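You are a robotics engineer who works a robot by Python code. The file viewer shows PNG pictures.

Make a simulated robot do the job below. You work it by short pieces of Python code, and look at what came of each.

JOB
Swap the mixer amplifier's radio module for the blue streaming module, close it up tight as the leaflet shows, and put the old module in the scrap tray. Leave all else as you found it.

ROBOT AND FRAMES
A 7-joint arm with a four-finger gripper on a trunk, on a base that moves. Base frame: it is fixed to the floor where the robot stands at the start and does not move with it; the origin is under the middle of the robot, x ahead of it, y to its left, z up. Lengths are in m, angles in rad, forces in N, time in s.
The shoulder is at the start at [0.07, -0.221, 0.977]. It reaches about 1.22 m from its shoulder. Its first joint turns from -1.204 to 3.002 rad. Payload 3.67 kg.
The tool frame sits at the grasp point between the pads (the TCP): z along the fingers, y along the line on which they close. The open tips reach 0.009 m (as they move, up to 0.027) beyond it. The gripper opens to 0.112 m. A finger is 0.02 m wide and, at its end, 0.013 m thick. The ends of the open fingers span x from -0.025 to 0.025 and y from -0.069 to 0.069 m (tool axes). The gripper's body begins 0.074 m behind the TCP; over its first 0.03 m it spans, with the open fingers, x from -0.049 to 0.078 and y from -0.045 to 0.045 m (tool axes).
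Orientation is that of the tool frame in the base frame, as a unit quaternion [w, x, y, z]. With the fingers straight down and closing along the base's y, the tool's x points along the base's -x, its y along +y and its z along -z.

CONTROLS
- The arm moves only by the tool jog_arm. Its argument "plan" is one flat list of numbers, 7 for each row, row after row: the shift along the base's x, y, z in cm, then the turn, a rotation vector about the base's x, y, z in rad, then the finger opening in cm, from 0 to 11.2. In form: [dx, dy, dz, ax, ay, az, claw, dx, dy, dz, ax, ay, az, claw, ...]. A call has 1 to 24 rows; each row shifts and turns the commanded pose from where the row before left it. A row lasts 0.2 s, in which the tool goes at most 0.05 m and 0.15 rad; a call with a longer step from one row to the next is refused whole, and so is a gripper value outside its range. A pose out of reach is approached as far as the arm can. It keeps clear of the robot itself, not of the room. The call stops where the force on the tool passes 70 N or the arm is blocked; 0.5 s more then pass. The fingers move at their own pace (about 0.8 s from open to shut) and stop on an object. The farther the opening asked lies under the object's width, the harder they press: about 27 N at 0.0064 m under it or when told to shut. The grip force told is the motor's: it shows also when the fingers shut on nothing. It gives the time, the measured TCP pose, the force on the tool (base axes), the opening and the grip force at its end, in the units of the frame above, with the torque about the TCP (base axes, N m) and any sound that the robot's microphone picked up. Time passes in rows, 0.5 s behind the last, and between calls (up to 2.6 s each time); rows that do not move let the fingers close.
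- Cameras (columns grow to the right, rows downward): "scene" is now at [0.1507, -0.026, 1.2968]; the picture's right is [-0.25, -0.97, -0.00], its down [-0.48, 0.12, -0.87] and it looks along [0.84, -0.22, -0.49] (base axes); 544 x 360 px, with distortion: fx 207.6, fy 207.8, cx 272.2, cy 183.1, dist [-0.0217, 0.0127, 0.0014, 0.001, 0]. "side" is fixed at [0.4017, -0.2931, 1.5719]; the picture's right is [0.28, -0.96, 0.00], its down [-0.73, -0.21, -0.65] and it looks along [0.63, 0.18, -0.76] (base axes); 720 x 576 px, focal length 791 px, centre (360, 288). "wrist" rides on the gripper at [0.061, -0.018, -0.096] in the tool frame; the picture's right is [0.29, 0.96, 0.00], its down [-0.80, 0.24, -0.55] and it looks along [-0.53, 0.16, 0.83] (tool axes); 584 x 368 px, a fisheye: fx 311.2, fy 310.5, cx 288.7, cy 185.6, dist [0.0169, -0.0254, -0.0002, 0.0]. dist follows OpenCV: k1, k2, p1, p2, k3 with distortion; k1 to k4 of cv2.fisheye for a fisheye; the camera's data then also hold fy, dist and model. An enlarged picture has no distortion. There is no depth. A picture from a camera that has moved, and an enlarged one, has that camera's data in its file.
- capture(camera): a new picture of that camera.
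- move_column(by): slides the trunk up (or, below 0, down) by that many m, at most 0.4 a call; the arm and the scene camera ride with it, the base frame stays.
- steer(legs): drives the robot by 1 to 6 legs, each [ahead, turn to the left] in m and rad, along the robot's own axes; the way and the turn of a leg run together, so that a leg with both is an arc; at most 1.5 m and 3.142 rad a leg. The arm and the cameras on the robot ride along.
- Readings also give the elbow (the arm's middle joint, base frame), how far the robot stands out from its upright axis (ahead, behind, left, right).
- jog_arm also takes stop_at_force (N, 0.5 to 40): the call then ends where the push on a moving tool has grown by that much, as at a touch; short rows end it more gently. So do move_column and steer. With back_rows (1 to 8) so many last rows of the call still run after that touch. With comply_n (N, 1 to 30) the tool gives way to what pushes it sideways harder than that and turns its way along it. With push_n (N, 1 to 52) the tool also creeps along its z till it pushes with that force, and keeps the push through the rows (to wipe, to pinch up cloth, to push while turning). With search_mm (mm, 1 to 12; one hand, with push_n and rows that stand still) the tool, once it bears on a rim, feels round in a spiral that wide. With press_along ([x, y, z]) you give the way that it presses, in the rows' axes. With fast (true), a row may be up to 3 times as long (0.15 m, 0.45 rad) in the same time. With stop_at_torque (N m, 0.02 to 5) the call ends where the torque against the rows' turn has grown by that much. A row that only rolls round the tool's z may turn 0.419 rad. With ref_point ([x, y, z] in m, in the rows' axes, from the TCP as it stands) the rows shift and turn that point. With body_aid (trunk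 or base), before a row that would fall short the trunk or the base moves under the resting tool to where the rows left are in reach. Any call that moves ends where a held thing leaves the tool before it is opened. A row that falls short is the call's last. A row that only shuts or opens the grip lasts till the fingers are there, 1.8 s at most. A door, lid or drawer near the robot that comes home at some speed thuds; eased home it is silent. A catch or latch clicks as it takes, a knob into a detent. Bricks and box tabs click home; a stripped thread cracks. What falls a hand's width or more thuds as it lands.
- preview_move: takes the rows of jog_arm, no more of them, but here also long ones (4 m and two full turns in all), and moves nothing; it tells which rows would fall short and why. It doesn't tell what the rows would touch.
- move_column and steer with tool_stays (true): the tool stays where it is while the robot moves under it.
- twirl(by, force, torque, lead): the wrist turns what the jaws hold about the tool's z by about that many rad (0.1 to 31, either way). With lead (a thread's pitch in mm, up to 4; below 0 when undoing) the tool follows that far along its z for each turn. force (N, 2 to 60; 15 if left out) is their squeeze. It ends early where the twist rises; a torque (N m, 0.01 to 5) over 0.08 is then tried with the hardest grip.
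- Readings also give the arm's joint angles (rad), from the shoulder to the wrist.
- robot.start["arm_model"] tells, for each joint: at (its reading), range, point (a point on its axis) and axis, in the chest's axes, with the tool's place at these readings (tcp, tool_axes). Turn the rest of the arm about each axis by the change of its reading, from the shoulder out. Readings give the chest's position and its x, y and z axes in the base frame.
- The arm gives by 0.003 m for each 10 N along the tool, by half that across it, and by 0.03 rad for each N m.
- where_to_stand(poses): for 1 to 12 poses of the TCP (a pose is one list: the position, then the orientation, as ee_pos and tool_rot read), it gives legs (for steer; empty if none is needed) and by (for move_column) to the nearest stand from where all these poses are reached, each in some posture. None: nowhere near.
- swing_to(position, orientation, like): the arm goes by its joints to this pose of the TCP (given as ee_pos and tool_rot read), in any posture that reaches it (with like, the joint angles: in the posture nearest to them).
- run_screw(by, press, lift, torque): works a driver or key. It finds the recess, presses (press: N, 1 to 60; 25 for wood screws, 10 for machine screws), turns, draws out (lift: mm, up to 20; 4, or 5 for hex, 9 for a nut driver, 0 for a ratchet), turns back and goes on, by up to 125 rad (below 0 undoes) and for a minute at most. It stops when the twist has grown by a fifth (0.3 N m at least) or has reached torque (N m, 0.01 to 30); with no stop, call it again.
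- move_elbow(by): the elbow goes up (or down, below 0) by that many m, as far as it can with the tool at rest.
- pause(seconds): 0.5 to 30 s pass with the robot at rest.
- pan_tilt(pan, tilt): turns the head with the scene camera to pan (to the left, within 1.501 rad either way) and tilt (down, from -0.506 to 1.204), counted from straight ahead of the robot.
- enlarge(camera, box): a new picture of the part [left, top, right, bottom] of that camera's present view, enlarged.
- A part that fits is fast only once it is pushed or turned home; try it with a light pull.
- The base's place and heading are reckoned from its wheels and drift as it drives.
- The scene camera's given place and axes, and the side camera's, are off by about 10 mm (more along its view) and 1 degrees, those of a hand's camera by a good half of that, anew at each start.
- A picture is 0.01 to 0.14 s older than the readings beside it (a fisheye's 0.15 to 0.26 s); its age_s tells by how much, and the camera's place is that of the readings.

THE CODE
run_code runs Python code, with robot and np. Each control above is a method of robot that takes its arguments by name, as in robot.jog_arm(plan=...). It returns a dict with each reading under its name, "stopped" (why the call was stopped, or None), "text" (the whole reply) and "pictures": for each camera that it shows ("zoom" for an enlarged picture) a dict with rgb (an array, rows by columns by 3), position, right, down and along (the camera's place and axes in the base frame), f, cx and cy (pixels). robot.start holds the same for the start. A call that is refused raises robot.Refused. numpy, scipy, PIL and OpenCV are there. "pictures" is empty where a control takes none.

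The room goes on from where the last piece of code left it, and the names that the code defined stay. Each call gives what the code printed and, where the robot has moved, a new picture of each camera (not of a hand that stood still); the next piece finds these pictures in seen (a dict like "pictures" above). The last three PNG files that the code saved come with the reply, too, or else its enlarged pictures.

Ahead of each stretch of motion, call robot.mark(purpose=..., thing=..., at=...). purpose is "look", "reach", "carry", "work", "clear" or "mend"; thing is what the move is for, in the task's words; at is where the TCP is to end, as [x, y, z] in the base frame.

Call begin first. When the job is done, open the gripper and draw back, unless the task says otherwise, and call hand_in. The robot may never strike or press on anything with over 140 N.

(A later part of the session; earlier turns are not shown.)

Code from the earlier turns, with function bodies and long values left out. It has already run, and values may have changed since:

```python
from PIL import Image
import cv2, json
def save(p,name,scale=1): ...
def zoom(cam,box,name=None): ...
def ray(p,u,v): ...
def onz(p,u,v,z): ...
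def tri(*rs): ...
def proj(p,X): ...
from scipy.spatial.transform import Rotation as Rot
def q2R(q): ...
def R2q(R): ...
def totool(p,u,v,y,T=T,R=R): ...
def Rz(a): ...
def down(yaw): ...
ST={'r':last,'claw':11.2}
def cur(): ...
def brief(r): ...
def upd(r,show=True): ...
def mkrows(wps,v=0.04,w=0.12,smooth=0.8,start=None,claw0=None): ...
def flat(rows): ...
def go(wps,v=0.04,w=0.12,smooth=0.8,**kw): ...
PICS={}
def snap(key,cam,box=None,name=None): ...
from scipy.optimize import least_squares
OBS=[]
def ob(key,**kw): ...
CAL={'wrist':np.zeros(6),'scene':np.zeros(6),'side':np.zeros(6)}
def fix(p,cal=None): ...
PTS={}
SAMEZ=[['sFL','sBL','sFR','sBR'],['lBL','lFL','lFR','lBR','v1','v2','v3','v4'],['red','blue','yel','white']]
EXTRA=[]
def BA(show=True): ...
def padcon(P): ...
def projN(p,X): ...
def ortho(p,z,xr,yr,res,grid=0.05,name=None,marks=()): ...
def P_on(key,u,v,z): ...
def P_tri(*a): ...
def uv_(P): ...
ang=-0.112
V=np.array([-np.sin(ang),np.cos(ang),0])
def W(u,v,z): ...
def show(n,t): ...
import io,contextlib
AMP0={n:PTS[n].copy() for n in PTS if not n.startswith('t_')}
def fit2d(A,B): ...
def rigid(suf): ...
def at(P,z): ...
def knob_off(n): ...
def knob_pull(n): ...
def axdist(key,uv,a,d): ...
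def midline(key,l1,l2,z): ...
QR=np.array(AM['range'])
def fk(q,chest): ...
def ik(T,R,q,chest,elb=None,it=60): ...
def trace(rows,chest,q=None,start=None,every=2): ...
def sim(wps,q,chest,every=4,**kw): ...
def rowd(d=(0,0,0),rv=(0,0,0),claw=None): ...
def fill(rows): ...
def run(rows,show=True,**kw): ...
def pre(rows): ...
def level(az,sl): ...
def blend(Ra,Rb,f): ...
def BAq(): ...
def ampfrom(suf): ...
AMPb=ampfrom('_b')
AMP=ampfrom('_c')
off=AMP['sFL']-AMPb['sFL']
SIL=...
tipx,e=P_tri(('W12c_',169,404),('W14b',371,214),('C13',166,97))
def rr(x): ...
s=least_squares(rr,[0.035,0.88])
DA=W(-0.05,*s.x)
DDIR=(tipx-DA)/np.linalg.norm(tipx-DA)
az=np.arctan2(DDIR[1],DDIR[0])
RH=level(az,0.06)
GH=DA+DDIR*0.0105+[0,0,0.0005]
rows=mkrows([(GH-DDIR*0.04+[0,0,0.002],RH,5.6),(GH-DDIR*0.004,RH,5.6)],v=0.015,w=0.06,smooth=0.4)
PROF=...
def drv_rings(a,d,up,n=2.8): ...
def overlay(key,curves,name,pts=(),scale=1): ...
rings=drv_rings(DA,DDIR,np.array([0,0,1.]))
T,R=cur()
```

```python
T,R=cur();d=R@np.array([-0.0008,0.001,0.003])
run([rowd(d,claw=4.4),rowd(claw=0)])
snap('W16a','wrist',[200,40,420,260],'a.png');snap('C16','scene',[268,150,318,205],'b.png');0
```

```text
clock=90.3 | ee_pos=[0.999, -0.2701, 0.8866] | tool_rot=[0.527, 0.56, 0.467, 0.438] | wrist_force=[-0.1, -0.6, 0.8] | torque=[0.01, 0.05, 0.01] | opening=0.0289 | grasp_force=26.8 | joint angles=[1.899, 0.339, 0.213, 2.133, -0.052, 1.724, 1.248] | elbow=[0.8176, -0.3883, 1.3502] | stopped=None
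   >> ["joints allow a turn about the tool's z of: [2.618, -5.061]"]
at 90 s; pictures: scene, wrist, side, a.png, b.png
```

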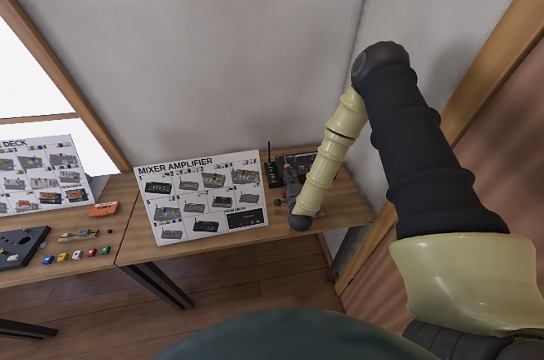

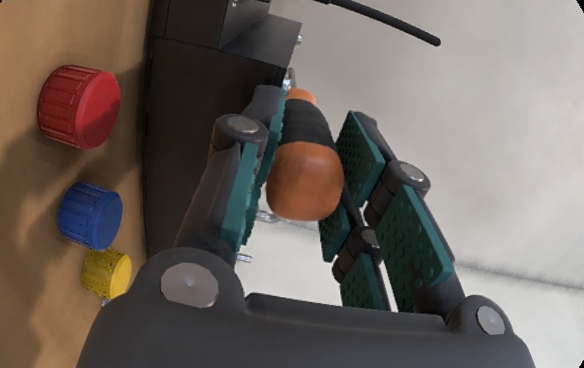

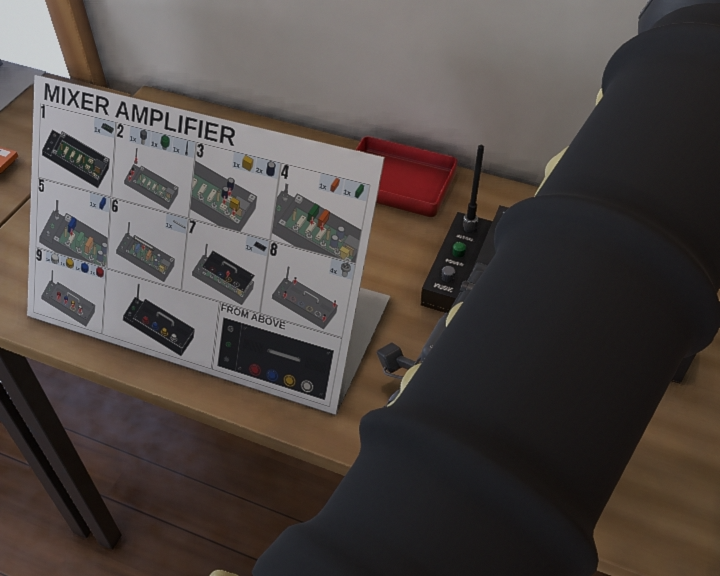

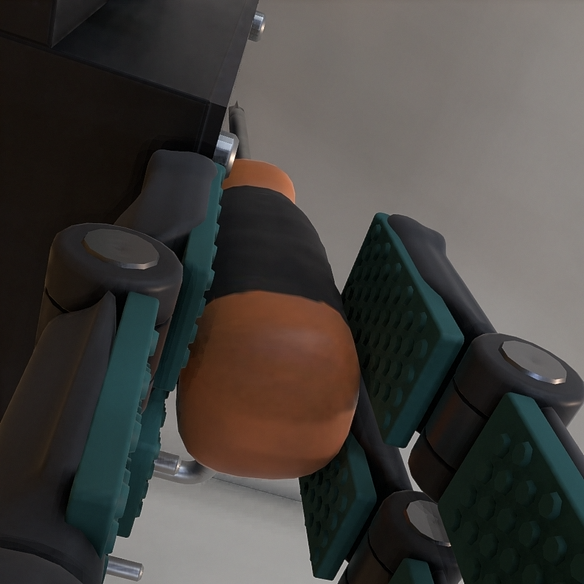

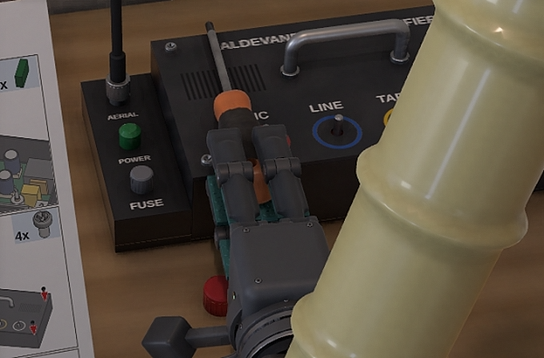

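```python
TIP=np.array([0,0,0.193])
T,R=cur();t0=T+R@TIP
RK=down(-np.pi/2+ang)
def tipwp(tp,R_,c=0): return (np.array(tp)-R_@TIP,R_,c)
tg=at(AMP['sFL'],0.895)
wps=[tipwp(t0+[0,0,0.03],R)]
t1=t0+[0,0,0.04]
for f in (0.2,0.4,0.6,0.8,1.0):
    tp=t1*(1-f)+tg*f+[0,0,0.02*np.sin(np.pi*f)]-V*0.012*np.sin(np.pi*f)
    wps.append(tipwp(tp,blend(R,RK,f)))
rows=mkrows(wps,v=0.035,w=0.12,smooth=0.5);print(len(rows));pre(rows);trace(rows,np.array(ST['r']['chest position']),every=4)
robot.mark(purpose='carry',thing='screwdriver to front left screw',at=list(wps[-1][0]))
run(rows)
snap('W17','wrist');snap('W17a','wrist',[255,40,335,120],'a.png');snap('C17','scene',[262,100,322,180],'b.png');snap('W17b','wrist',[200,40,420,260],'c.png');0
```

```text
15
every row is in reach
1 [ 1.94  0.35  0.21  2.16 -0.05  1.71  1.24] elb [ 0.81 -0.39  1.37] wr [ 0.78 -0.23  0.92] []
5 [2.38 0.4  0.18 2.33 0.23 1.09 1.09] elb [ 0.7  -0.42  1.55] wr [ 0.79 -0.24  1.11] []
9 [2.65 0.13 0.01 2.19 0.75 0.24 0.83] elb [ 0.61 -0.29  1.67] wr [ 0.86 -0.25  1.25] []
13 [ 2.51 -0.32 -0.35  1.86  0.75 -0.69  1.03] elb [ 0.66 -0.07  1.61] wr [ 0.99 -0.25  1.31] []
15 [ 2.42 -0.33 -0.41  1.71  0.66 -0.92  1.13] elb [ 0.69 -0.06  1.58] wr [ 1.05 -0.26  1.31] []
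clock=94.0 | ee_pos=[1.0458, -0.255, 1.0878] | tool_rot=[0.002, 0.748, 0.664, 0.002] | wrist_force=[-0.1, 0.6, -1.8] | torque=[0.01, 0.0, 0.0] | opening=0.0289 | grasp_force=27.0 | joint angles=[2.468, -0.216, -0.272, 1.719, 0.457, -0.841, 1.283] | elbow=[0.6876, -0.1198, 1.6009] | stopped=None
   >> ["joints allow a turn about the tool's z of: [0.175, -5.411]"]
at 94 s; pictures: scene, wrist, side, a.png, b.png, c.png
```

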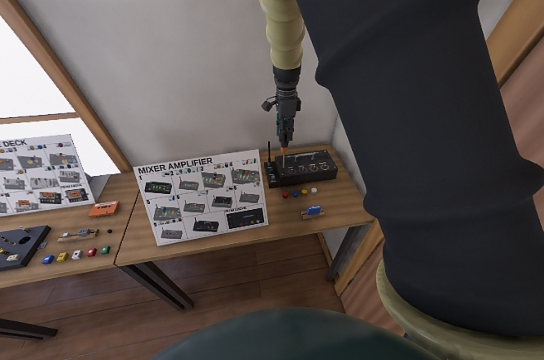

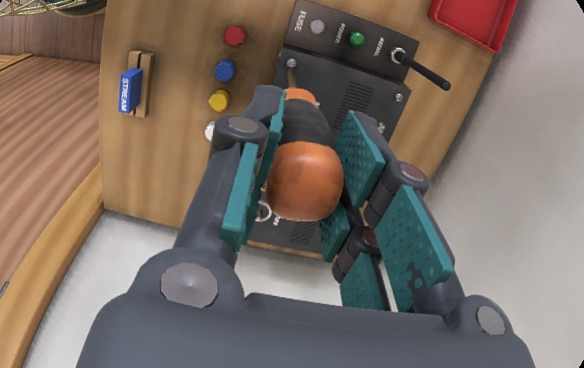

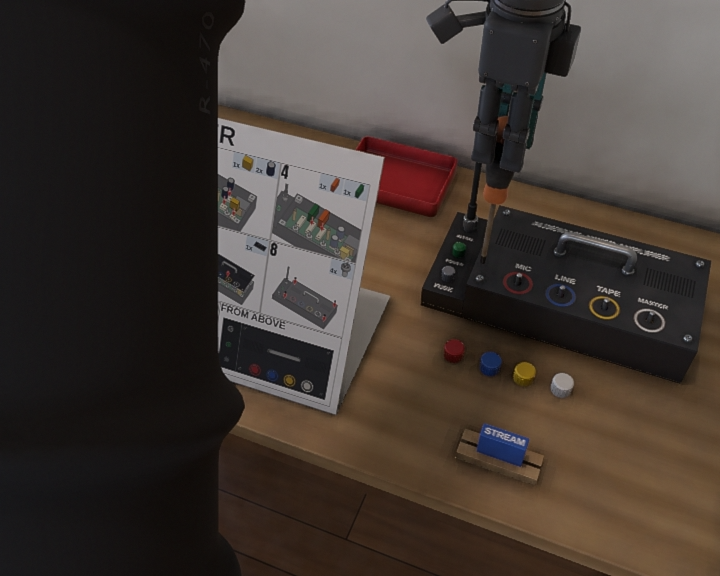

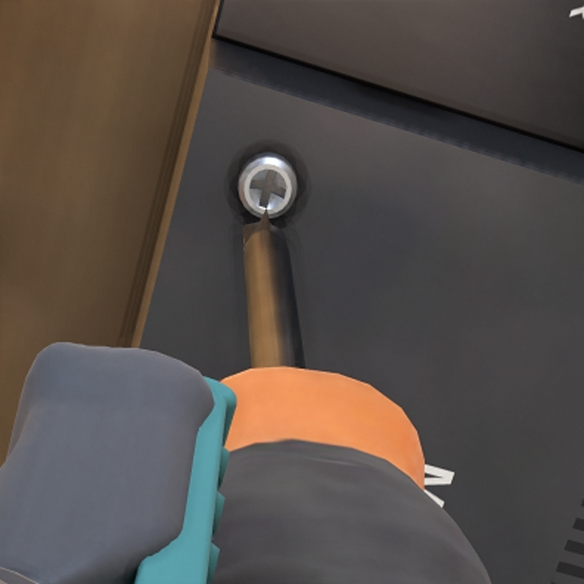

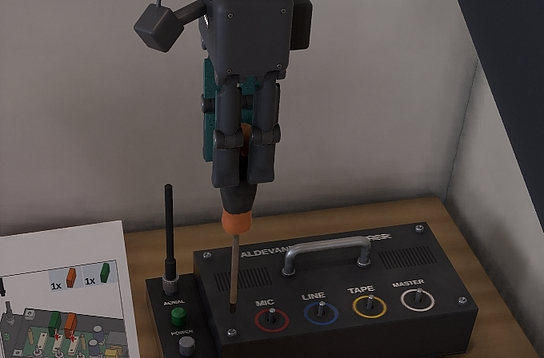

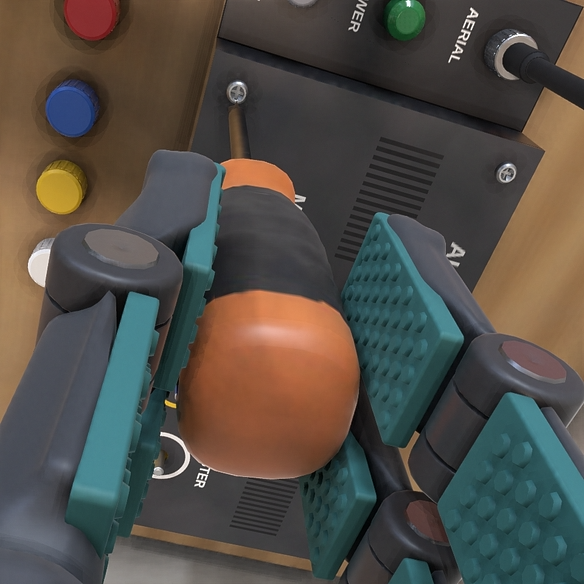

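```python
for s_ in (1,-1):
    pre([rowd(rv=(0,0,-0.4*s_))]*12)
snap('S17','side',[450,225,530,300],'a.png');snap('C17b','scene',[268,145,303,180],'b.png');snap('S17g','side',[420,0,620,210],'c.png')
q=np.array(ST['r']['joint angles']);ch=np.array(ST['r']['chest position'])
trace([rowd(rv=(0,0,0.4),claw=0)]*12,ch)
```

```text
would fall short: row 5, 6, 7, 8, 9, 10, 11, 12 (row 5: the arm would meet the robot's body; short by 0.0 m and 0.227 rad; another posture of the arm reaches the last pose; with body_aid the robot looks for a place from which the rows are in reach)
every row is in reach
1 [ 2.49 -0.14 -0.2   1.72  0.32 -0.81  0.98] elb [ 0.68 -0.16  1.61] wr [ 1.04 -0.26  1.31] []
3 [ 2.51  0.01 -0.06  1.72  0.04 -0.79  0.41] elb [ 0.68 -0.23  1.62] wr [ 1.05 -0.26  1.31] []
5 [ 2.5   0.17  0.09  1.72 -0.26 -0.81 -0.16] elb [ 0.68 -0.3   1.62] wr [ 1.05 -0.26  1.31] []
7 [ 2.47  0.32  0.24  1.71 -0.53 -0.88 -0.75] elb [ 0.68 -0.38  1.59] wr [ 1.05 -0.26  1.31] []
9 [ 2.43  0.46  0.4   1.71 -0.75 -0.97 -1.39] elb [ 0.68 -0.44  1.56] wr [ 1.05 -0.25  1.31] []
11 [ 2.36  0.56  0.55  1.72 -0.91 -1.07 -2.08] elb [ 0.68 -0.48  1.52] wr [ 1.05 -0.25  1.31] []
12 [ 2.33  0.61  0.62  1.72 -0.98 -1.11 -2.44] elb [ 0.68 -0.5   1.5 ] wr [ 1.05 -0.25  1.31] []
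at 94 s; pictures: scene, wrist, side, a.png, b.png, c.png
```

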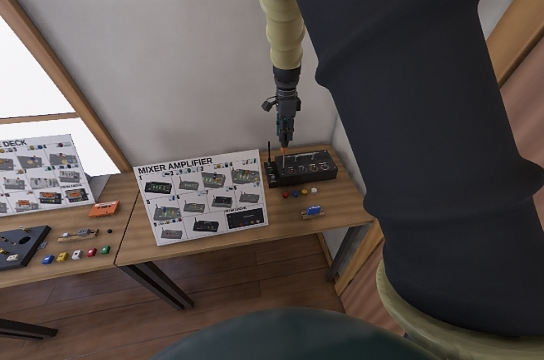

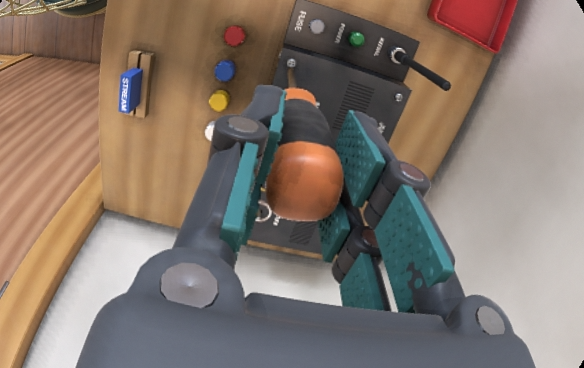

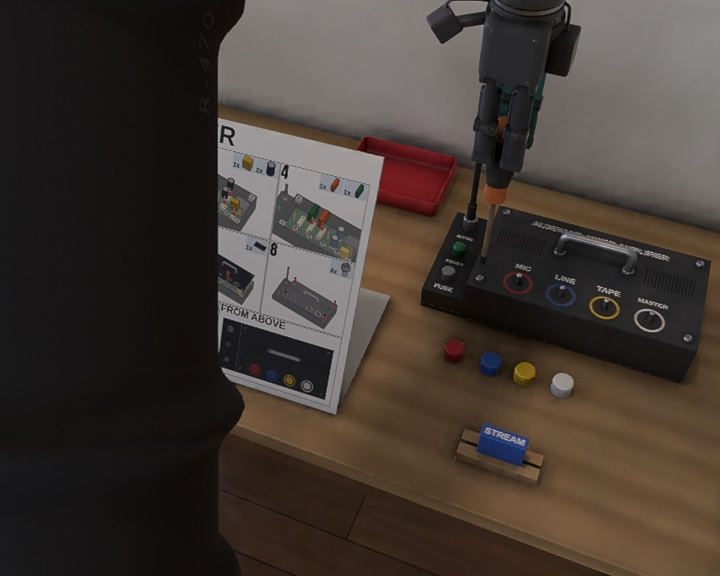

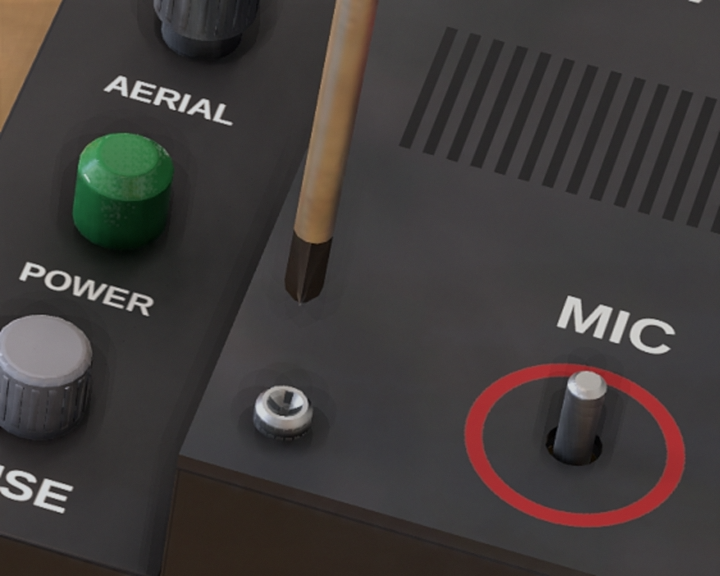

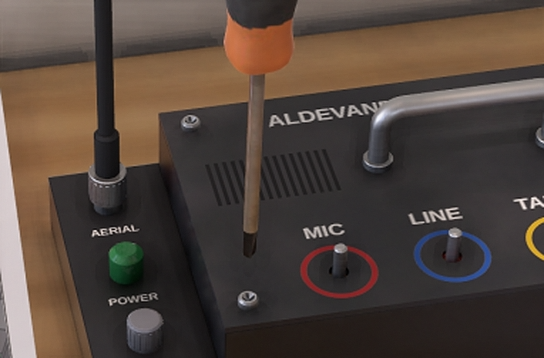

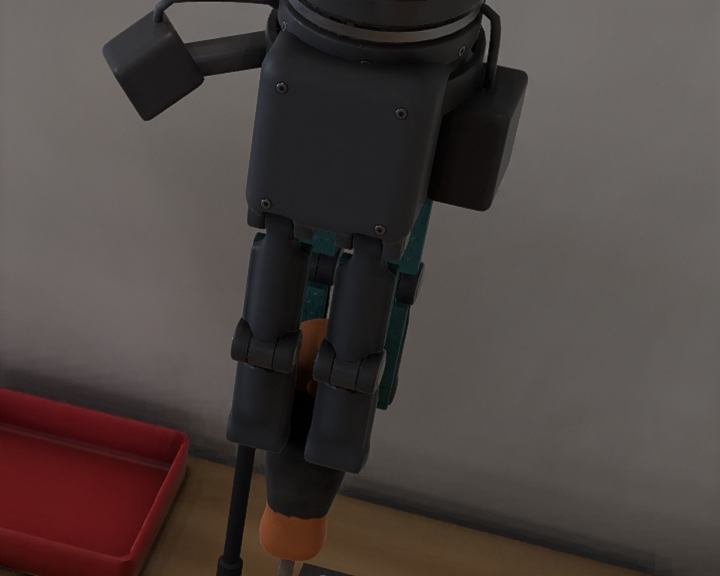

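```python
def rel(ref,obs):
    """obs: (key, uv of ref, uv of point): cancels each camera's bias at ref"""
    rs=[]
    for k,a,b in obs:
        e=projN(PICS[k],ref)-np.array(a);rs.append(ray(fix(PICS[k]),*(np.array(b)+e)))
    return tri(*rs)
sx,e=P_tri(('W17a',267,188),('S17',284,402),('C17b',248,297));show('screw',(sx,e));print(AMP['sFL'])
tp,e=rel(sx,[('W17a',(267,188),(266,208)),('S17',(284,402),(300,305)),('C17b',(248,297),(248,257))]);show('tip',(tp,e))
T,R=cur();print(tp-sx,R.T@(tp-T))
def intool(key,uv,z):
    p=PICS[key];o,d=ray(fix(p),*uv);o=p['R'].T@(o-p['T']);d=p['R'].T@d;return o+d*(z-o[2])/d[2]
print(intool('W17a',(266,208),0.194),intool('W16a',(236,102),0.194),intool('W17b',(237,104),0.194))
print(P_on('W17a',267,188,sx[2]),P_on('W17b',506,173,sx[2]),AMP['sBL'])
```

```text
screw [ 1.0439 -0.2545  0.8692] [0.0035 0.0527 0.8692] [0.0003 0.0008 0.0005]
[ 1.0457 -0.2552  0.869 ]
tip [ 1.0433 -0.2536  0.8927] [0.0029 0.0535 0.8927] [0.0011 0.0009 0.0007]
[-0.0006  0.0009  0.0236] [ 0.001  -0.0037  0.195 ]
[ 0.0021 -0.0038  0.194 ] [ 0.0013 -0.0061  0.194 ] [ 0.0008 -0.0033  0.194 ]
[ 1.0442 -0.2547  0.8692] [ 1.1668 -0.2675  0.8692] [ 1.1698 -0.2688  0.869 ]
at 94 s; pictures: none, as the robot has not moved
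```

```python
Ms=[];seenT=set()
for k,p in PICS.items():
    if p.get('cam')=='wrist' and not k.endswith('_'):
        key=tuple(p['T'])
        A=np.array([p['right'],p['down'],p['along']]).T
        if key in seenT and not k.startswith('W17'): continue
        seenT.add(key);Ms.append((k,p['R'].T@(p['position']-p['T']),p['R'].T@A))
Rm=Rot.from_matrix(np.array([m[2] for m in Ms])).mean();tm=np.median([m[1] for m in Ms],0)
for k,t_,A in Ms: print(k,np.round((t_-tm)*1000,1),np.round((Rot.from_matrix(A)*Rm.inv()).as_rotvec()*1000,1))
print(tm,Rm.as_matrix())
c=robot.capture(camera='wrist');print({k:v for k,v in c.items() if k not in('pictures',)})
```

```text
ZW [0.  0.2 0.6] [-1.4 -3.4 -1. ]
W3 [-0.4 -1.2 -0.4] [ 1.4 -0.7  0.9]
W4 [ 1.1  0.7 -0.3] [-1.2  1.9 -0.4]
W5 [-0.9 -1.5 -0.4] [-0.8  2.5  1.3]
W6a [ 1.1 -2.4  1.7] [-2.  -0.9 -0.7]
W7a [-0.   0.5 -1. ] [0.5 0.5 1.5]
Kblue [0.2 0.4 0.2] [-1.1  1.5  1.8]
Kyel [-0.3  0.1 -0.6] [ 0.6 -0.  -1.8]
Kwhite [ 0.4  0.2 -0.5] [-2.   0.7  0.3]
W8 [ 0.4 -0.2 -0.4] [-0.2 -0.1 -1.5]
W9a [ 0.6 -0.8  0.4] [-0.1 -0.2 -0.6]
W10a [-0.1  0.4 -1.1] [ 1.6  1.  -1.5]
W11a [2.8 0.3 0.2] [-0.8 -1.9 -0.5]
W12a [ 0.5  0.  -0.3] [-0.1 -0.3  4.4]
W13a [ 0.5  0.8 -0.8] [1.7 0.8 2. ]
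W14 [-0.7 -1.2  2.4] [1.7 0.5 0.1]
W15a [-0.3  1.   1.3] [ 0.5 -1.2 -1.3]
W16a [ 0.2 -2.1  0. ] [ 1.7 -0.7  0.8]
W17 [-0.1 -0.5  1.2] [-0.   0.  -1.3]
W17a [-0.1 -0.5  1.2] [-0.   0.  -1.3]
W17b [-0.1 -0.5  1.2] [-0.   0.  -1.3]
[ 0.0602 -0.018  -0.0961] [[ 0.2886 -0.7968 -0.5309]
 [ 0.9575  0.2403  0.1598]
 [ 0.0003 -0.5544  0.8322]]
{'stopped': None, 'text': 'taken', 'taken': ''}
at 94 s; pictures: none, as the robot has not moved
```

```python
TM=np.array([0.0604,-0.0182,-0.096]);RM=Rm.as_matrix()
def own(p):
    A=np.array([p['right'],p['down'],p['along']]).T;Uu,_,Vt=np.linalg.svd(A);A=Uu@Vt
    p['R']=A@RM.T;p['T']=np.array(p['position'])-p['R']@TM
for k,p in PICS.items():
    if p.get('cam')=='wrist': own(p)
_snap=snap
def snap(key,cam,box=None,name=None):
    p=_snap(key,cam,box,name)
    if cam=='wrist': own(p)
    return p
ob('W15a',sFL_c=(234,150),sBL_c=(261,26),lFL_c=(229,105));ob('W17a',sFL_c=(267,188));ob('W17b',sBL_c=(506,173),v1_c=(380,137),v2_c=(443,155),lBL_c=(545,149));ob('C17b',sFL_c=(248,297),sBL_c=(190,120),lBL_c=(159,114))
for n in ['v1','v2']: PTS[n+'_c']=AMP[n].copy()
import inspect
src=None
def BA(show=True):
    names=sorted({n for k,n,uv in OBS})
    grp=lambda k:(PICS[k]['cam'],)+tuple(np.round(PICS[k]['position'],4))
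    groups=sorted({grp(k) for k,n,uv in OBS if PICS[k]['cam']!='side'})
    x0=np.concatenate([CAL['wrist'],CAL['scene'],CAL['side']]+[PTS[n] for n in names]+[np.zeros(6*len(groups))])
    def unpack(x):
        cal={'wrist':x[:6],'scene':x[6:12],'side':x[12:18]}
        P={n:x[18+3*i:21+3*i] for i,n in enumerate(names)}
        G={g:x[18+3*len(names)+6*i:24+3*len(names)+6*i] for i,g in enumerate(groups)}
        return cal,P,G
    GK={k:grp(k) for k,n,uv in OBS}
    def res(x,rep=False):
        cal,P,G=unpack(x);out=[];F={}
        for k,n,uv in OBS:
            tp=n.startswith('t_');cam=PICS[k]['cam']
            if (k,tp) not in F:
                c=dict(cal)
                if cam=='scene' or (cam=='wrist' and not tp): c[cam]=cal[cam]+G[GK[k]]
                F[k,tp]=fix(PICS[k],c)
            X=PICS[k]['T']+PICS[k]['R']@P[n] if tp else P[n]
            e=proj(F[k,tp],X)-uv;s=1.5
            if tp: s=max(2.0,(0.0005 if cam=='wrist' else 0.0008)*PICS[k]['f']/np.linalg.norm(X-F[k,tp]['position']))
            out+=list(e/s)
            if rep and np.linalg.norm(e)/s>2.5: print('  big',k,n,e)
        for c,(sa,st) in {'wrist':(0.011,0.006),'scene':(0.02,0.012),'side':(0.02,0.015)}.items():
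            out+=list(cal[c][:3]/sa)+list(cal[c][3:]/st)
        for g in G.values(): out+=list(g[:3]/0.0013)+list(g[3:]/0.0007)
        for s in SAMEZ:
            s=[n for n in s if n in P]
            if s:
                m=np.mean([P[n][2] for n in s]);out+=[(P[n][2]-m)/0.0002 for n in s]
        for f in EXTRA: out+=list(f(P))
        out+=list((x[18:18+3*len(names)]-x0[18:18+3*len(names)])/0.5)
        return np.array(out)
    s=least_squares(res,x0,x_scale=0.001,loss='soft_l1',f_scale=2.0,max_nfev=12)
    cal,P,G=unpack(s.x);CAL.update(cal);PTS.update(P)
    res(s.x,True);cov=np.linalg.inv(s.jac.T@s.jac);sd_=np.sqrt(np.diag(cov));print('cost',s.cost,len(s.fun))
    for i,c in enumerate(['wrist','scene','side']): print(c,CAL[c],'+-',sd_[6*i:6*i+6])
    return G
G=BA();AMP=ampfrom('_c')
print({g:np.round(v*1000,1) for g,v in G.items()})
print(PTS['t_A1'],PTS['t_C1'],PTS['t_C4'])
sx,e=P_tri(('W17a',267,188),('S17',284,402),('C17b',248,297));show('screw',(sx,e))
tp,e=rel(sx,[('W17a',(267,188),(266,208)),('S17',(284,402),(300,305)),('C17b',(248,297),(248,257))]);print(tp-sx,e)
p=PICS['W17a'];print(p['R'].T@(tp-p['T']),intool('W17a',(266,208),0.194),intool('W16a',(236,102),0.194),intool('W17b',(237,104),0.194))
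```

```text
cost 68.78713202027262 756
wrist [-0.0046 -0.0028  0.0029 -0.0056  0.0015 -0.0077] +- [0.0016 0.0017 0.0017 0.0003 0.0006 0.0008]
scene [-0.0036 -0.019  -0.001  -0.0025  0.0049  0.004 ] +- [0.0034 0.0035 0.0025 0.0031 0.0031 0.0031]
side [ 0.0079  0.0036  0.0056 -0.0053  0.0038 -0.0182] +- [0.0023 0.002  0.0022 0.0018 0.0024 0.0027]
0.004410039027567478 [0.0093 0.0455 0.    ]
{'sFL': array([0.0043, 0.0522, 0.8692]), 'sBL': array([0.129 , 0.0529, 0.8693]), 'sFR': array([ 0.006 , -0.1922,  0.8693]), 'sBR': array([ 0.1301, -0.1912,  0.8692]), 'lFL': array([-0.0096,  0.0648,  0.8657]), 'lFR': array([-0.0064, -0.2056,  0.8657])}
{('scene', np.float64(0.4089), np.float64(-0.0267), np.float64(1.5179)): array([ 0.2,  0.1,  0.1, -0. , -0. ,  0. ]), ('scene', np.float64(0.4093), np.float64(-0.0272), np.float64(1.518)): array([-0. , -0.1,  0.2, -0.1,  0. ,  0.1]), ('scene', np.float64(0.5161), np.float64(-0.0266), np.float64(1.5179)): array([-0.4,  0.2, -0.3,  0.2,  0.2, -0.1]), ('scene', np.float64(0.5167), np.float64(-0.0264), np.float64(1.5176)): array([ 0.5, -0.1, -0.2, -0.1, -0.3, -0. ]), ('scene', np.float64(0.5169), np.float64(-0.0269), np.float64(1.5176)): array([ 0.1, -0.1,  0. , -0. , -0. ,  0. ]), ('scene', np.float64(0.517), np.float64(-0.0272), np.float64(1.5181)): array([-0.3,  0. ,  0.1,  0. ,  0.1,  0. ]), ('wrist', np.float64(0.8486), np.float64(-0.281), np.float64(1.0503)): array([-0.3, -0.1,  0.2,  0.5, -0. , -1.2]), ('wrist', np.float64(0.8635), np.float64(-0.1828), np.float64(0.9015)): array([ 2.2, -0.1, -1.2,  0.2,  0. ,  0.2]), ('wrist', np.float64(0.9124), np.float64(-0.1913), np.float64(0.8732)): array([-0.3, -0.4, -0.1, -1.8, -0. , -0.1]), ('wrist', np.float64(0.955), np.float64(-0.0296), np.float64(1.3331)): array([-0.6,  0.5, -0.2, -0.2,  0.2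,  0.4]), ('wrist', np.float64(0.9567), np.float64(-0.2809), np.float64(1.0492)): array([ 0.4, -0.1, -0.5,  0.3, -0.6, -0.3]), ('wrist', np.float64(0.9917), np.float64(-0.2898), np.float64(1.1454)): array([ 0.3,  0.5,  0.5,  1. , -0.1,  0.9]), ('wrist', np.float64(1.0341), np.float64(-0.1931), np.float64(1.1826)): array([-0.6,  0.7,  1. ,  0.8,  0.7, -0.2]), ('wrist', np.float64(1.0396), np.float64(-0.2332), np.float64(1.0345)): array([-0.2,  0.4,  0.1,  1.1, -0.3, -1.2]), ('wrist', np.float64(1.0894), np.float64(-0.3754), np.float64(0.9936)): array([-0.6, -0.6,  0.1, -0.9,  0.1,  0.6])}
[0.0247 0.0559 0.0075] [0.0247 0.0275 0.024 ] [ 0.0243  0.0292 -0.0206]
screw [ 1.0432 -0.2545  0.8696] [0.0029 0.0526 0.8696] [0.0002 0.0008 0.0007]
[-0.0006  0.0009  0.0236] [0.0011082958564441203, 0.0009285079572967258, 0.0006555986939483929]
[ 0.0012 -0.0043  0.1934] [ 0.0021 -0.0043  0.194 ] [ 0.0014 -0.0044  0.194 ] [ 0.0009 -0.0038  0.194 ]
at 94 s; pictures: none, as the robot has not moved
```

```python
TIP=np.array([0.0013,-0.004,0.194])
d=np.array([0.0006,-0.0009,-0.0185])
robot.mark(purpose='reach',thing='front left screw',at=list(cur()[0]+d))
run([rowd(d*0.5),rowd(d*0.35),rowd(d*0.15)])
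snap('W18a','wrist',[265,45,325,105],'a.png');snap('S18','side',[455,250,515,298],'b.png');snap('C18','scene',[268,155,303,180],'c.png');0
```

```text
clock=94.8 | ee_pos=[1.0451, -0.256, 1.0686] | tool_rot=[0.002, 0.747, 0.665, 0.002] | wrist_force=[-0.1, -1.3, -0.3] | torque=[0.02, 0.02, 0.0] | opening=0.0289 | grasp_force=27.1 | joint angles=[2.445, -0.211, -0.267, 1.724, 0.463, -0.81, 1.278] | elbow=[0.6965, -0.1241, 1.5952] | stopped=None
   >> ["joints allow a turn about the tool's z of: [0.349, -5.411]"]
at 95 s; pictures: scene, wrist, side, a.png, b.png, c.png
```

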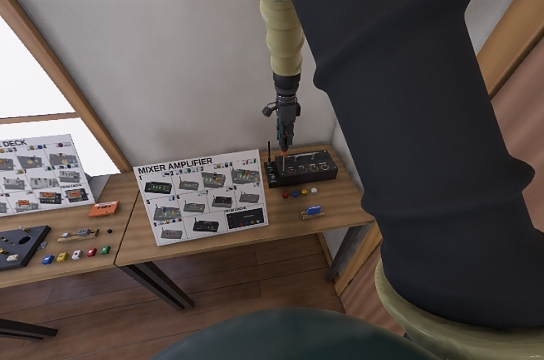

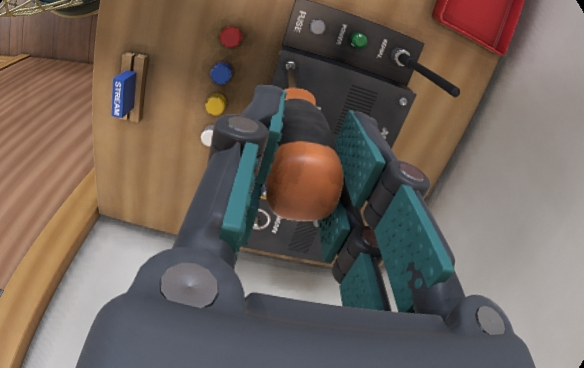

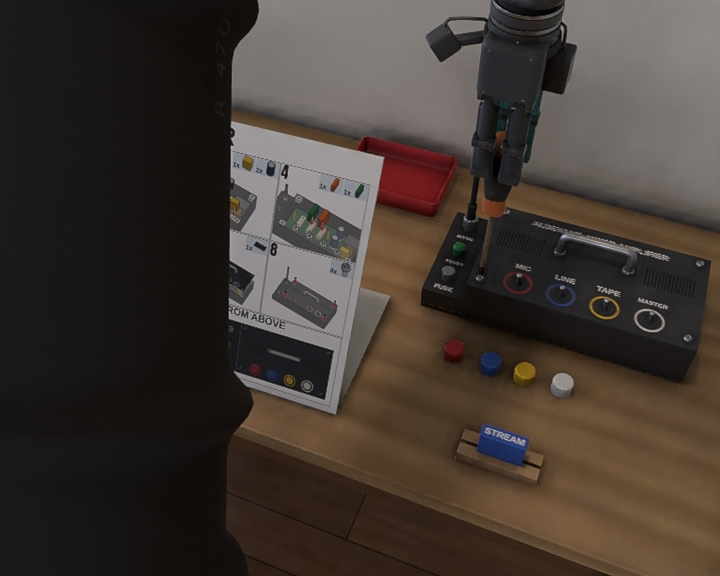

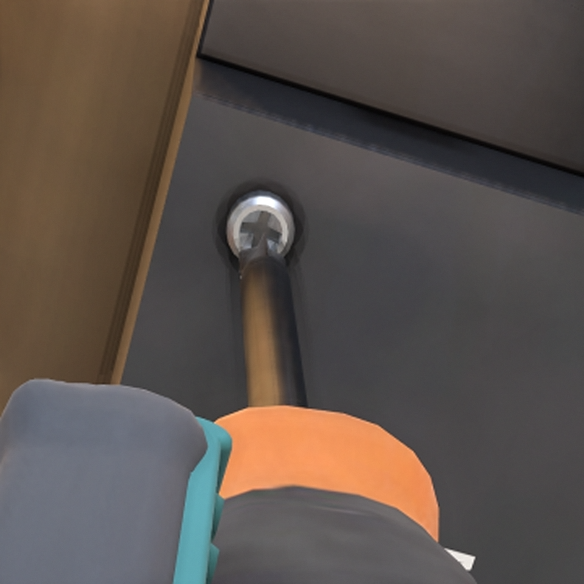

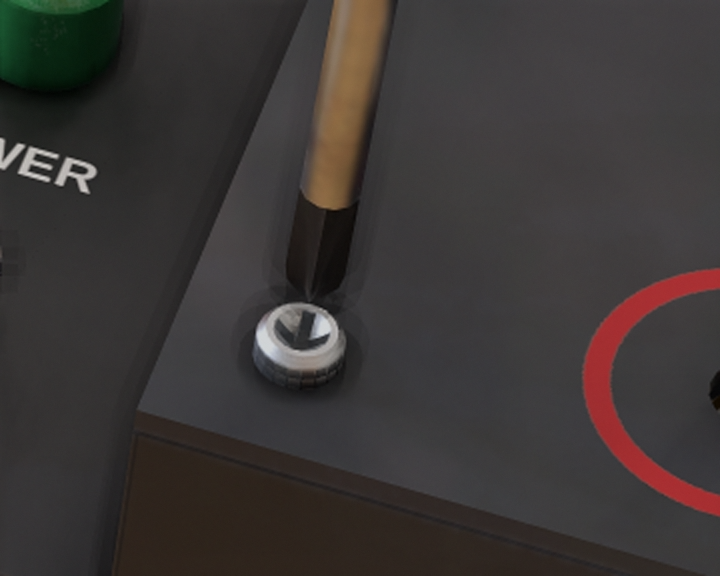

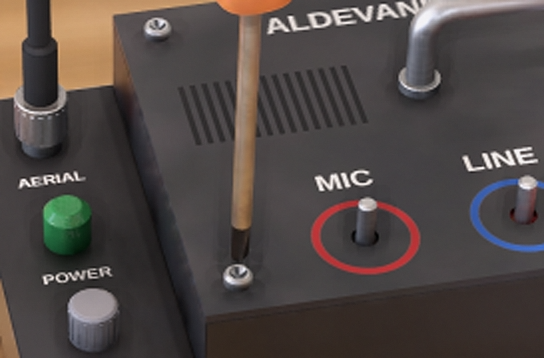

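```python
tp,e=rel(sx,[('W18a',(261,229),(264,243)),('S18',(302,327),(310,300)),('C18',(237,271),(238,262))]);print(tp-sx,e)
robot.mark(purpose='work',thing='front left screw: undo',at=list(cur()[0]))
r=robot.run_screw(by=-18.85,press=12,lift=4,torque=1.5);upd(r)
snap('W19a','wrist',[265,45,325,105],'a.png');snap('S19','side',[455,250,515,298],'b.png');snap('C19','scene',[268,155,303,180],'c.png');0
```

```text
[ 0.0005 -0.0005  0.0035] [0.00037322883382096336, 0.0002283568998710054, 0.00021780049332681517]
clock=146.6 | ee_pos=[1.0445, -0.2461, 1.0609] | tool_rot=[0.022, 0.993, -0.116, -0.008] | wrist_force=[-0.4, 1.1, -2.2] | torque=[0.37, -0.37, -0.01] | opening=0.0289 | grasp_force=26.6 | joint angles=[2.328, 0.527, 0.531, 1.714, -0.925, -1.049, -2.264] | elbow=[0.6949, -0.4686, 1.5166] | stopped=the arm was blocked; the commanded pose is now the measured one
   >> ['the forearm leant on something, up to 79 N', 'hardest press of base, trunk or arm so far: 75 N', 'stops so far: 1', 'stopped: the arm was blocked; the commanded pose is now the measured one', 'turned: -2.74']
at 147 s; hardest press of base, trunk or arm so far: 75 N; pictures: scene, wrist, side, a.png, b.png, c.png
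```

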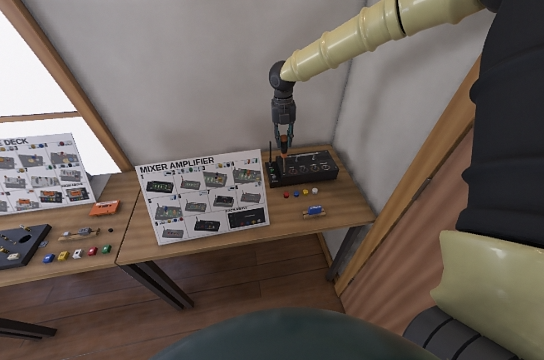

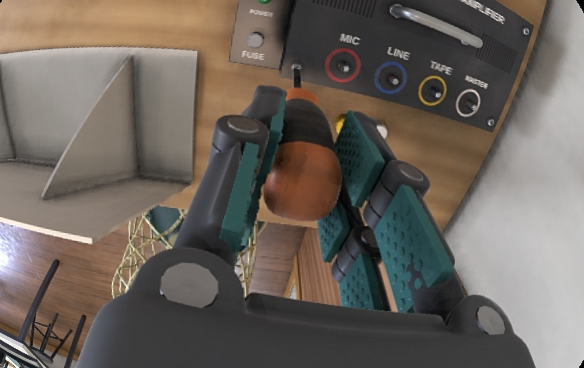

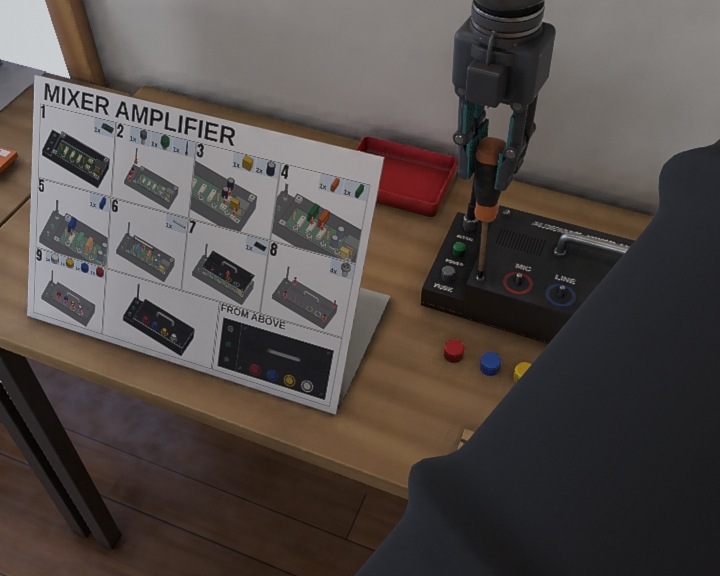

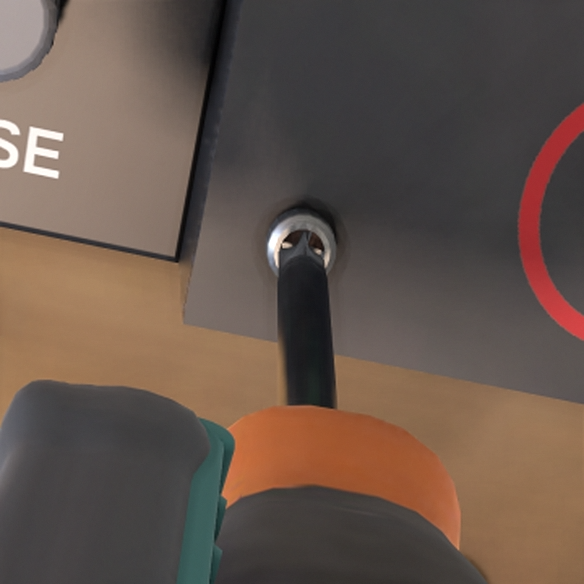

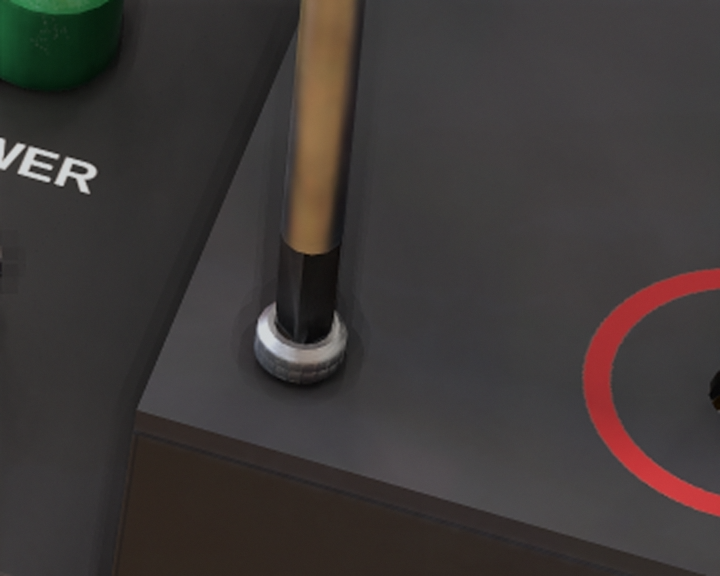

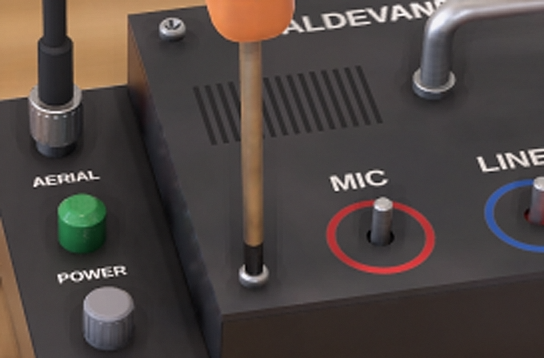

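```python
import time
print(ST['r']['text'])
def fkb(q,base,z=1.226):
    Rb=Rz(base[2]);t,r_,pts,ax=fk(q,[0,0,0]);o=np.array([base[0],base[1],z])
    return Rb@t+o,Rb@r_,pts@Rb.T+o
def ikb(T,R,q,base,z=1.226,**kw):
    Rb=Rz(base[2]);o=np.array([base[0],base[1],z]);return ik(Rb.T@(T-o),Rb.T@R,q,[0,0,0],**kw)
def traceb(rows,base,q,z=1.226,every=3,quiet=False):
    T,R,_=fkb(q,base,z);mv=9
    for i,rw in enumerate(rows):
        T=T+np.array(rw[:3])/100;R=Rot.from_rotvec(rw[3:6]).as_matrix()@R
        q,e=ikb(T,R,q,base,z);p=fkb(q,base,z)[2];mv=min(mv,uv_(p[3])[1])
        lim=[j+1 for j in range(7) if not QR[j,0]<q[j]<QR[j,1]]
        if not quiet and (i%every==0 or i==len(rows)-1): print(i+1,np.round(q,2),'elb uvz',np.round(uv_(p[3]),2),'wr',np.round(uv_(p[5]),2),lim,round(e,4))
    return q,mv
print('elbow at contact, uv',uv_(ST['r']['elbow']))
B2=(0.43,0.35,-0.25)
for n in ['sFL','sFR','sBR']:
    T=at(AMP[n],1.065);q,e=ikb(T,down(-0.6),np.array([2.4,0.2,-0.2,1.6,0,-0.8,0.0]),B2,it=200);print(n,np.round(q,2),np.round(uv_(fkb(q,B2)[2][3]),2))
    for s_ in (1,-1): traceb([rowd(rv=(0,0,0.2*s_),claw=0)]*20,B2,q,every=10)
```

```text
clock: 146.6
ee_pos: [1.0445, -0.2461, 1.0609]
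tool_rot: [0.022, 0.993, -0.116, -0.008]
wrist_force: [-0.4, 1.1, -2.2]
torque: [0.37, -0.37, -0.01]
opening: 0.0289
grasp_force: 26.6
joint angles: [2.328, 0.527, 0.531, 1.714, -0.925, -1.049, -2.264]
elbow: [0.6949, -0.4686, 1.5166]
the forearm leant on something, up to 79 N
trunk travel left (down, up): [-0.673, 0.167]
robot x, y, heading: [0.2703, 0.0003, -0.003]
stands out: [0.865, 0.28, 0.3, 0.555]
chest position: [0.2709, 0.006, 1.2249]
chest axes: [[1.0, -0.0031, 0.0], [0.0031, 1.0, -0.0056], [0.0001, 0.0056, 1.0]]
head pan, tilt: [-0.298, 0.801]
hardest press of base, trunk or arm so far: 75 N
stops so far: 1
stopped: the arm was blocked; the commanded pose is now the measured one
turned: -2.74
elbow at contact, uv [-0.3194 -0.199   1.5166]
sFL [ 2.49  0.18 -0.25  1.71  0.01 -0.76  0.04] [-0.32  0.21  1.61]
1 [ 2.5   0.22 -0.21  1.71 -0.07 -0.76 -0.1 ] elb uvz [-0.32  0.19  1.61] wr [0.   0.05 1.29] [] 0.0
11 [ 2.51  0.6   0.15  1.71 -0.74 -0.92 -1.6 ] elb uvz [-0.39  0.03  1.56] wr [0.   0.05 1.29] [] 0.0
20 [ 2.41  0.84  0.46  1.71 -1.06 -1.14 -3.2 ] elb uvz [-0.43 -0.05  1.47] wr [0.   0.05 1.29] [7] 0.0
1 [ 2.48  0.15 -0.28  1.71  0.08 -0.76  0.18] elb uvz [-0.31  0.22  1.61] wr [0.   0.05 1.29] [] 0.0
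11 [ 2.32 -0.19 -0.64  1.71  0.75 -0.93  1.68] elb uvz [-0.23  0.38  1.55] wr [0.   0.05 1.29] [] 0.0
20 [ 2.12 -0.37 -0.95  1.71  1.07 -1.15  3.28] elb uvz [-0.18  0.46  1.47] wr [0.   0.05 1.29] [7] 0.0
sFR [ 2.35  0.46 -0.34  1.28 -0.07 -0.97 -0.17] [-0.32  0.07  1.53]
1 [ 2.36  0.49 -0.3   1.28 -0.14 -0.98 -0.33] elb uvz [-0.33  0.06  1.52] wr [ 0.01 -0.19  1.29] [] 0.0
11 [ 2.4   0.77  0.08  1.28 -0.69 -1.1  -2.01] elb uvz [-0.41 -0.04  1.48] wr [ 0.01 -0.19  1.29] [] 0.0
20 [ 2.34  0.94  0.38  1.28 -0.98 -1.24 -3.68] elb uvz [-0.44 -0.09  1.42] wr [ 0.01 -0.19  1.29] [7] 0.0
1 [ 2.34  0.44 -0.38  1.28 -0.01 -0.97 -0.01] elb uvz [-0.31  0.08  1.53] wr [ 0.01 -0.19  1.29] [] 0.0
11 [ 2.18  0.19 -0.75  1.28  0.58 -1.06  1.63] elb uvz [-0.23  0.18  1.49] wr [ 0.01 -0.19  1.29] [] 0.0
20 [ 2.01  0.05 -1.04  1.28  0.96 -1.23  3.25] elb uvz [-0.17  0.23  1.43] wr [ 0.01 -0.19  1.29] [7] 0.0
sBR [ 2.09  0.43 -0.22  0.84 -0.01 -1.2  -0.13] [-0.25  0.07  1.43]
1 [ 2.09  0.45 -0.19  0.84 -0.06 -1.2  -0.31] elb uvz [-0.25  0.07  1.43] wr [ 0.13 -0.19  1.29] [] 0.0
11 [ 2.1   0.59  0.16  0.84 -0.45 -1.24 -2.15] elb uvz [-0.28  0.02  1.41] wr [ 0.13 -0.19  1.29] [] 0.0
20 [ 2.06  0.7   0.44  0.84 -0.74 -1.3  -3.84] elb uvz [-0.31 -0.02  1.39] wr [ 0.13 -0.19  1.29] [7] 0.0
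1 [ 2.09  0.42 -0.26  0.84  0.03 -1.2   0.05] elb uvz [-0.24  0.08  1.43] wr [ 0.13 -0.19  1.29] [] 0.0
11 [ 2.02  0.28 -0.6   0.84  0.45 -1.24  1.88] elb uvz [-0.2   0.13  1.41] wr [ 0.13 -0.19  1.29] [] 0.0
20 [ 1.93  0.19 -0.86  0.84  0.76 -1.31  3.57] elb uvz [-0.18  0.17  1.38] wr [ 0.13 -0.19  1.29] [7] 0.0
at 147 s; hardest press of base, trunk or arm so far: 75 N; pictures: none, as the robot has not moved
```

```python
T,R=cur();q=np.array(ST['r']['joint angles'])
robot.mark(purpose='mend',thing='elbow off the door frame; stand further left',at=[0.93,-0.25,1.32])
rows=[rowd([0,0.002,0.008])]+[rowd([0,0.001,0.008],(0,0,-0.14))]*2+[rowd([0,0,0.012],(0,0,-0.14))]*2
traceb(fill(rows),(0.27,0,0),q,every=1)
r=run(rows);print(r['chest position'],r['chest axes'])
```

```text
1 [ 2.34  0.53  0.54  1.71 -0.92 -1.06 -2.27] elb uvz [-0.32 -0.2   1.52] wr [0.01 0.07 1.29] [] 0.0
2 [ 2.35  0.51  0.52  1.71 -0.88 -1.06 -2.15] elb uvz [-0.33 -0.19  1.53] wr [0.01 0.07 1.3 ] [] 0.0
3 [ 2.37  0.49  0.5   1.7  -0.85 -1.06 -2.03] elb uvz [-0.33 -0.18  1.54] wr [0.01 0.07 1.31] [] 0.0
4 [ 2.39  0.48  0.48  1.7  -0.81 -1.06 -1.92] elb uvz [-0.33 -0.18  1.55] wr [0.01 0.07 1.32] [] 0.0
5 [ 2.42  0.47  0.46  1.69 -0.77 -1.07 -1.8 ] elb uvz [-0.34 -0.17  1.56] wr [0.01 0.07 1.33] [] 0.0
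clock=147.6 | ee_pos=[1.045, -0.2426, 1.0668] | tool_rot=[0.02, 0.991, -0.13, -0.008] | wrist_force=[0.1, -0.2, 0.2] | torque=[0.02, 0.05, 0.03] | opening=0.0289 | grasp_force=26.8 | joint angles=[2.339, 0.525, 0.527, 1.716, -0.915, -1.049, -2.241] | elbow=[0.6927, -0.469, 1.5222] | stopped=stopped in row 3: the arm was blocked (forearm on something outside); the commanded pose is now the measured one
   >> ["joints allow a turn about the tool's z of: [4.538, -0.873]", 'the forearm leant on something, up to 74 N', 'hardest press of base, trunk or arm so far: 75 N', 'stops so far: 2', 'stopped in row 3: the arm was blocked (forearm on something outside); the commanded pose is now the measured one']
[0.2739, 0.0065, 1.2257] [[1.0, -0.0023, -0.0015], [0.0023, 1.0, -0.0048], [0.0015, 0.0048, 1.0]]
at 148 s; hardest press of base, trunk or arm so far: 75 N; pictures: scene, wrist, side
```

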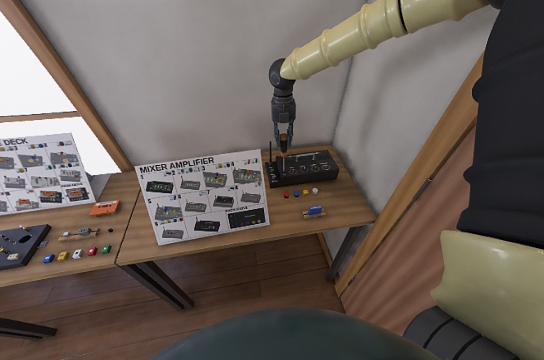

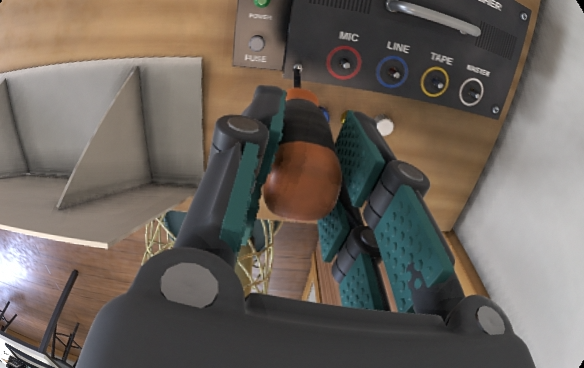

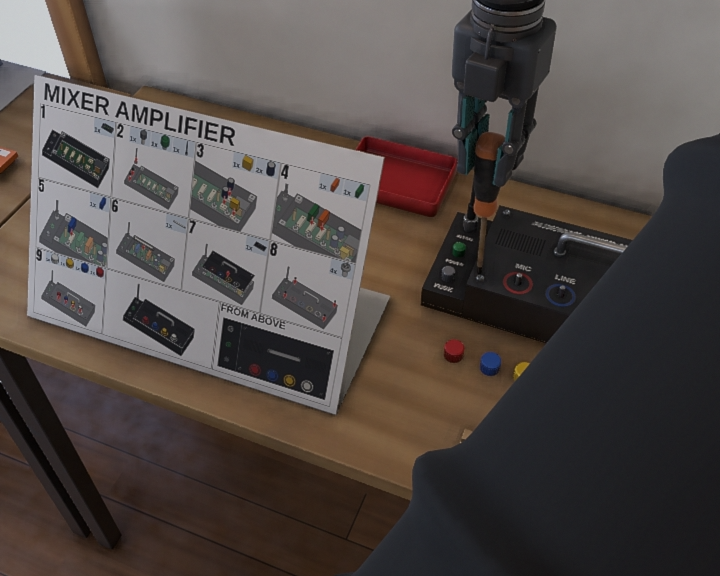

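```python
robot.mark(purpose='mend',thing='elbow off the door frame',at=list(cur()[0]))
r=upd(robot.move_elbow(by=0.04));print(r['chest position'],r['chest axes'])
```

```text
clock=148.8 | ee_pos=[1.0449, -0.2514, 1.0664] | tool_rot=[0.016, 0.991, -0.132, -0.007] | wrist_force=[0.0, 1.4, -0.7] | torque=[-0.02, 0.0, -0.02] | opening=0.0289 | grasp_force=26.6 | joint angles=[2.409, 0.393, 0.356, 1.712, -0.712, -0.932, -2.372] | elbow=[0.6894, -0.4079, 1.5606] | stopped=None
   >> ['the forearm leant on something, up to 55 N', 'hardest press of base, trunk or arm so far: 75 N', 'stops so far: 2']
[0.2726, 0.0003, 1.2254] [[1.0, -0.0029, -0.0005], [0.0029, 1.0, 0.0005], [0.0005, -0.0005, 1.0]]
at 149 s; hardest press of base, trunk or arm so far: 75 N; pictures: scene, wrist, side
```

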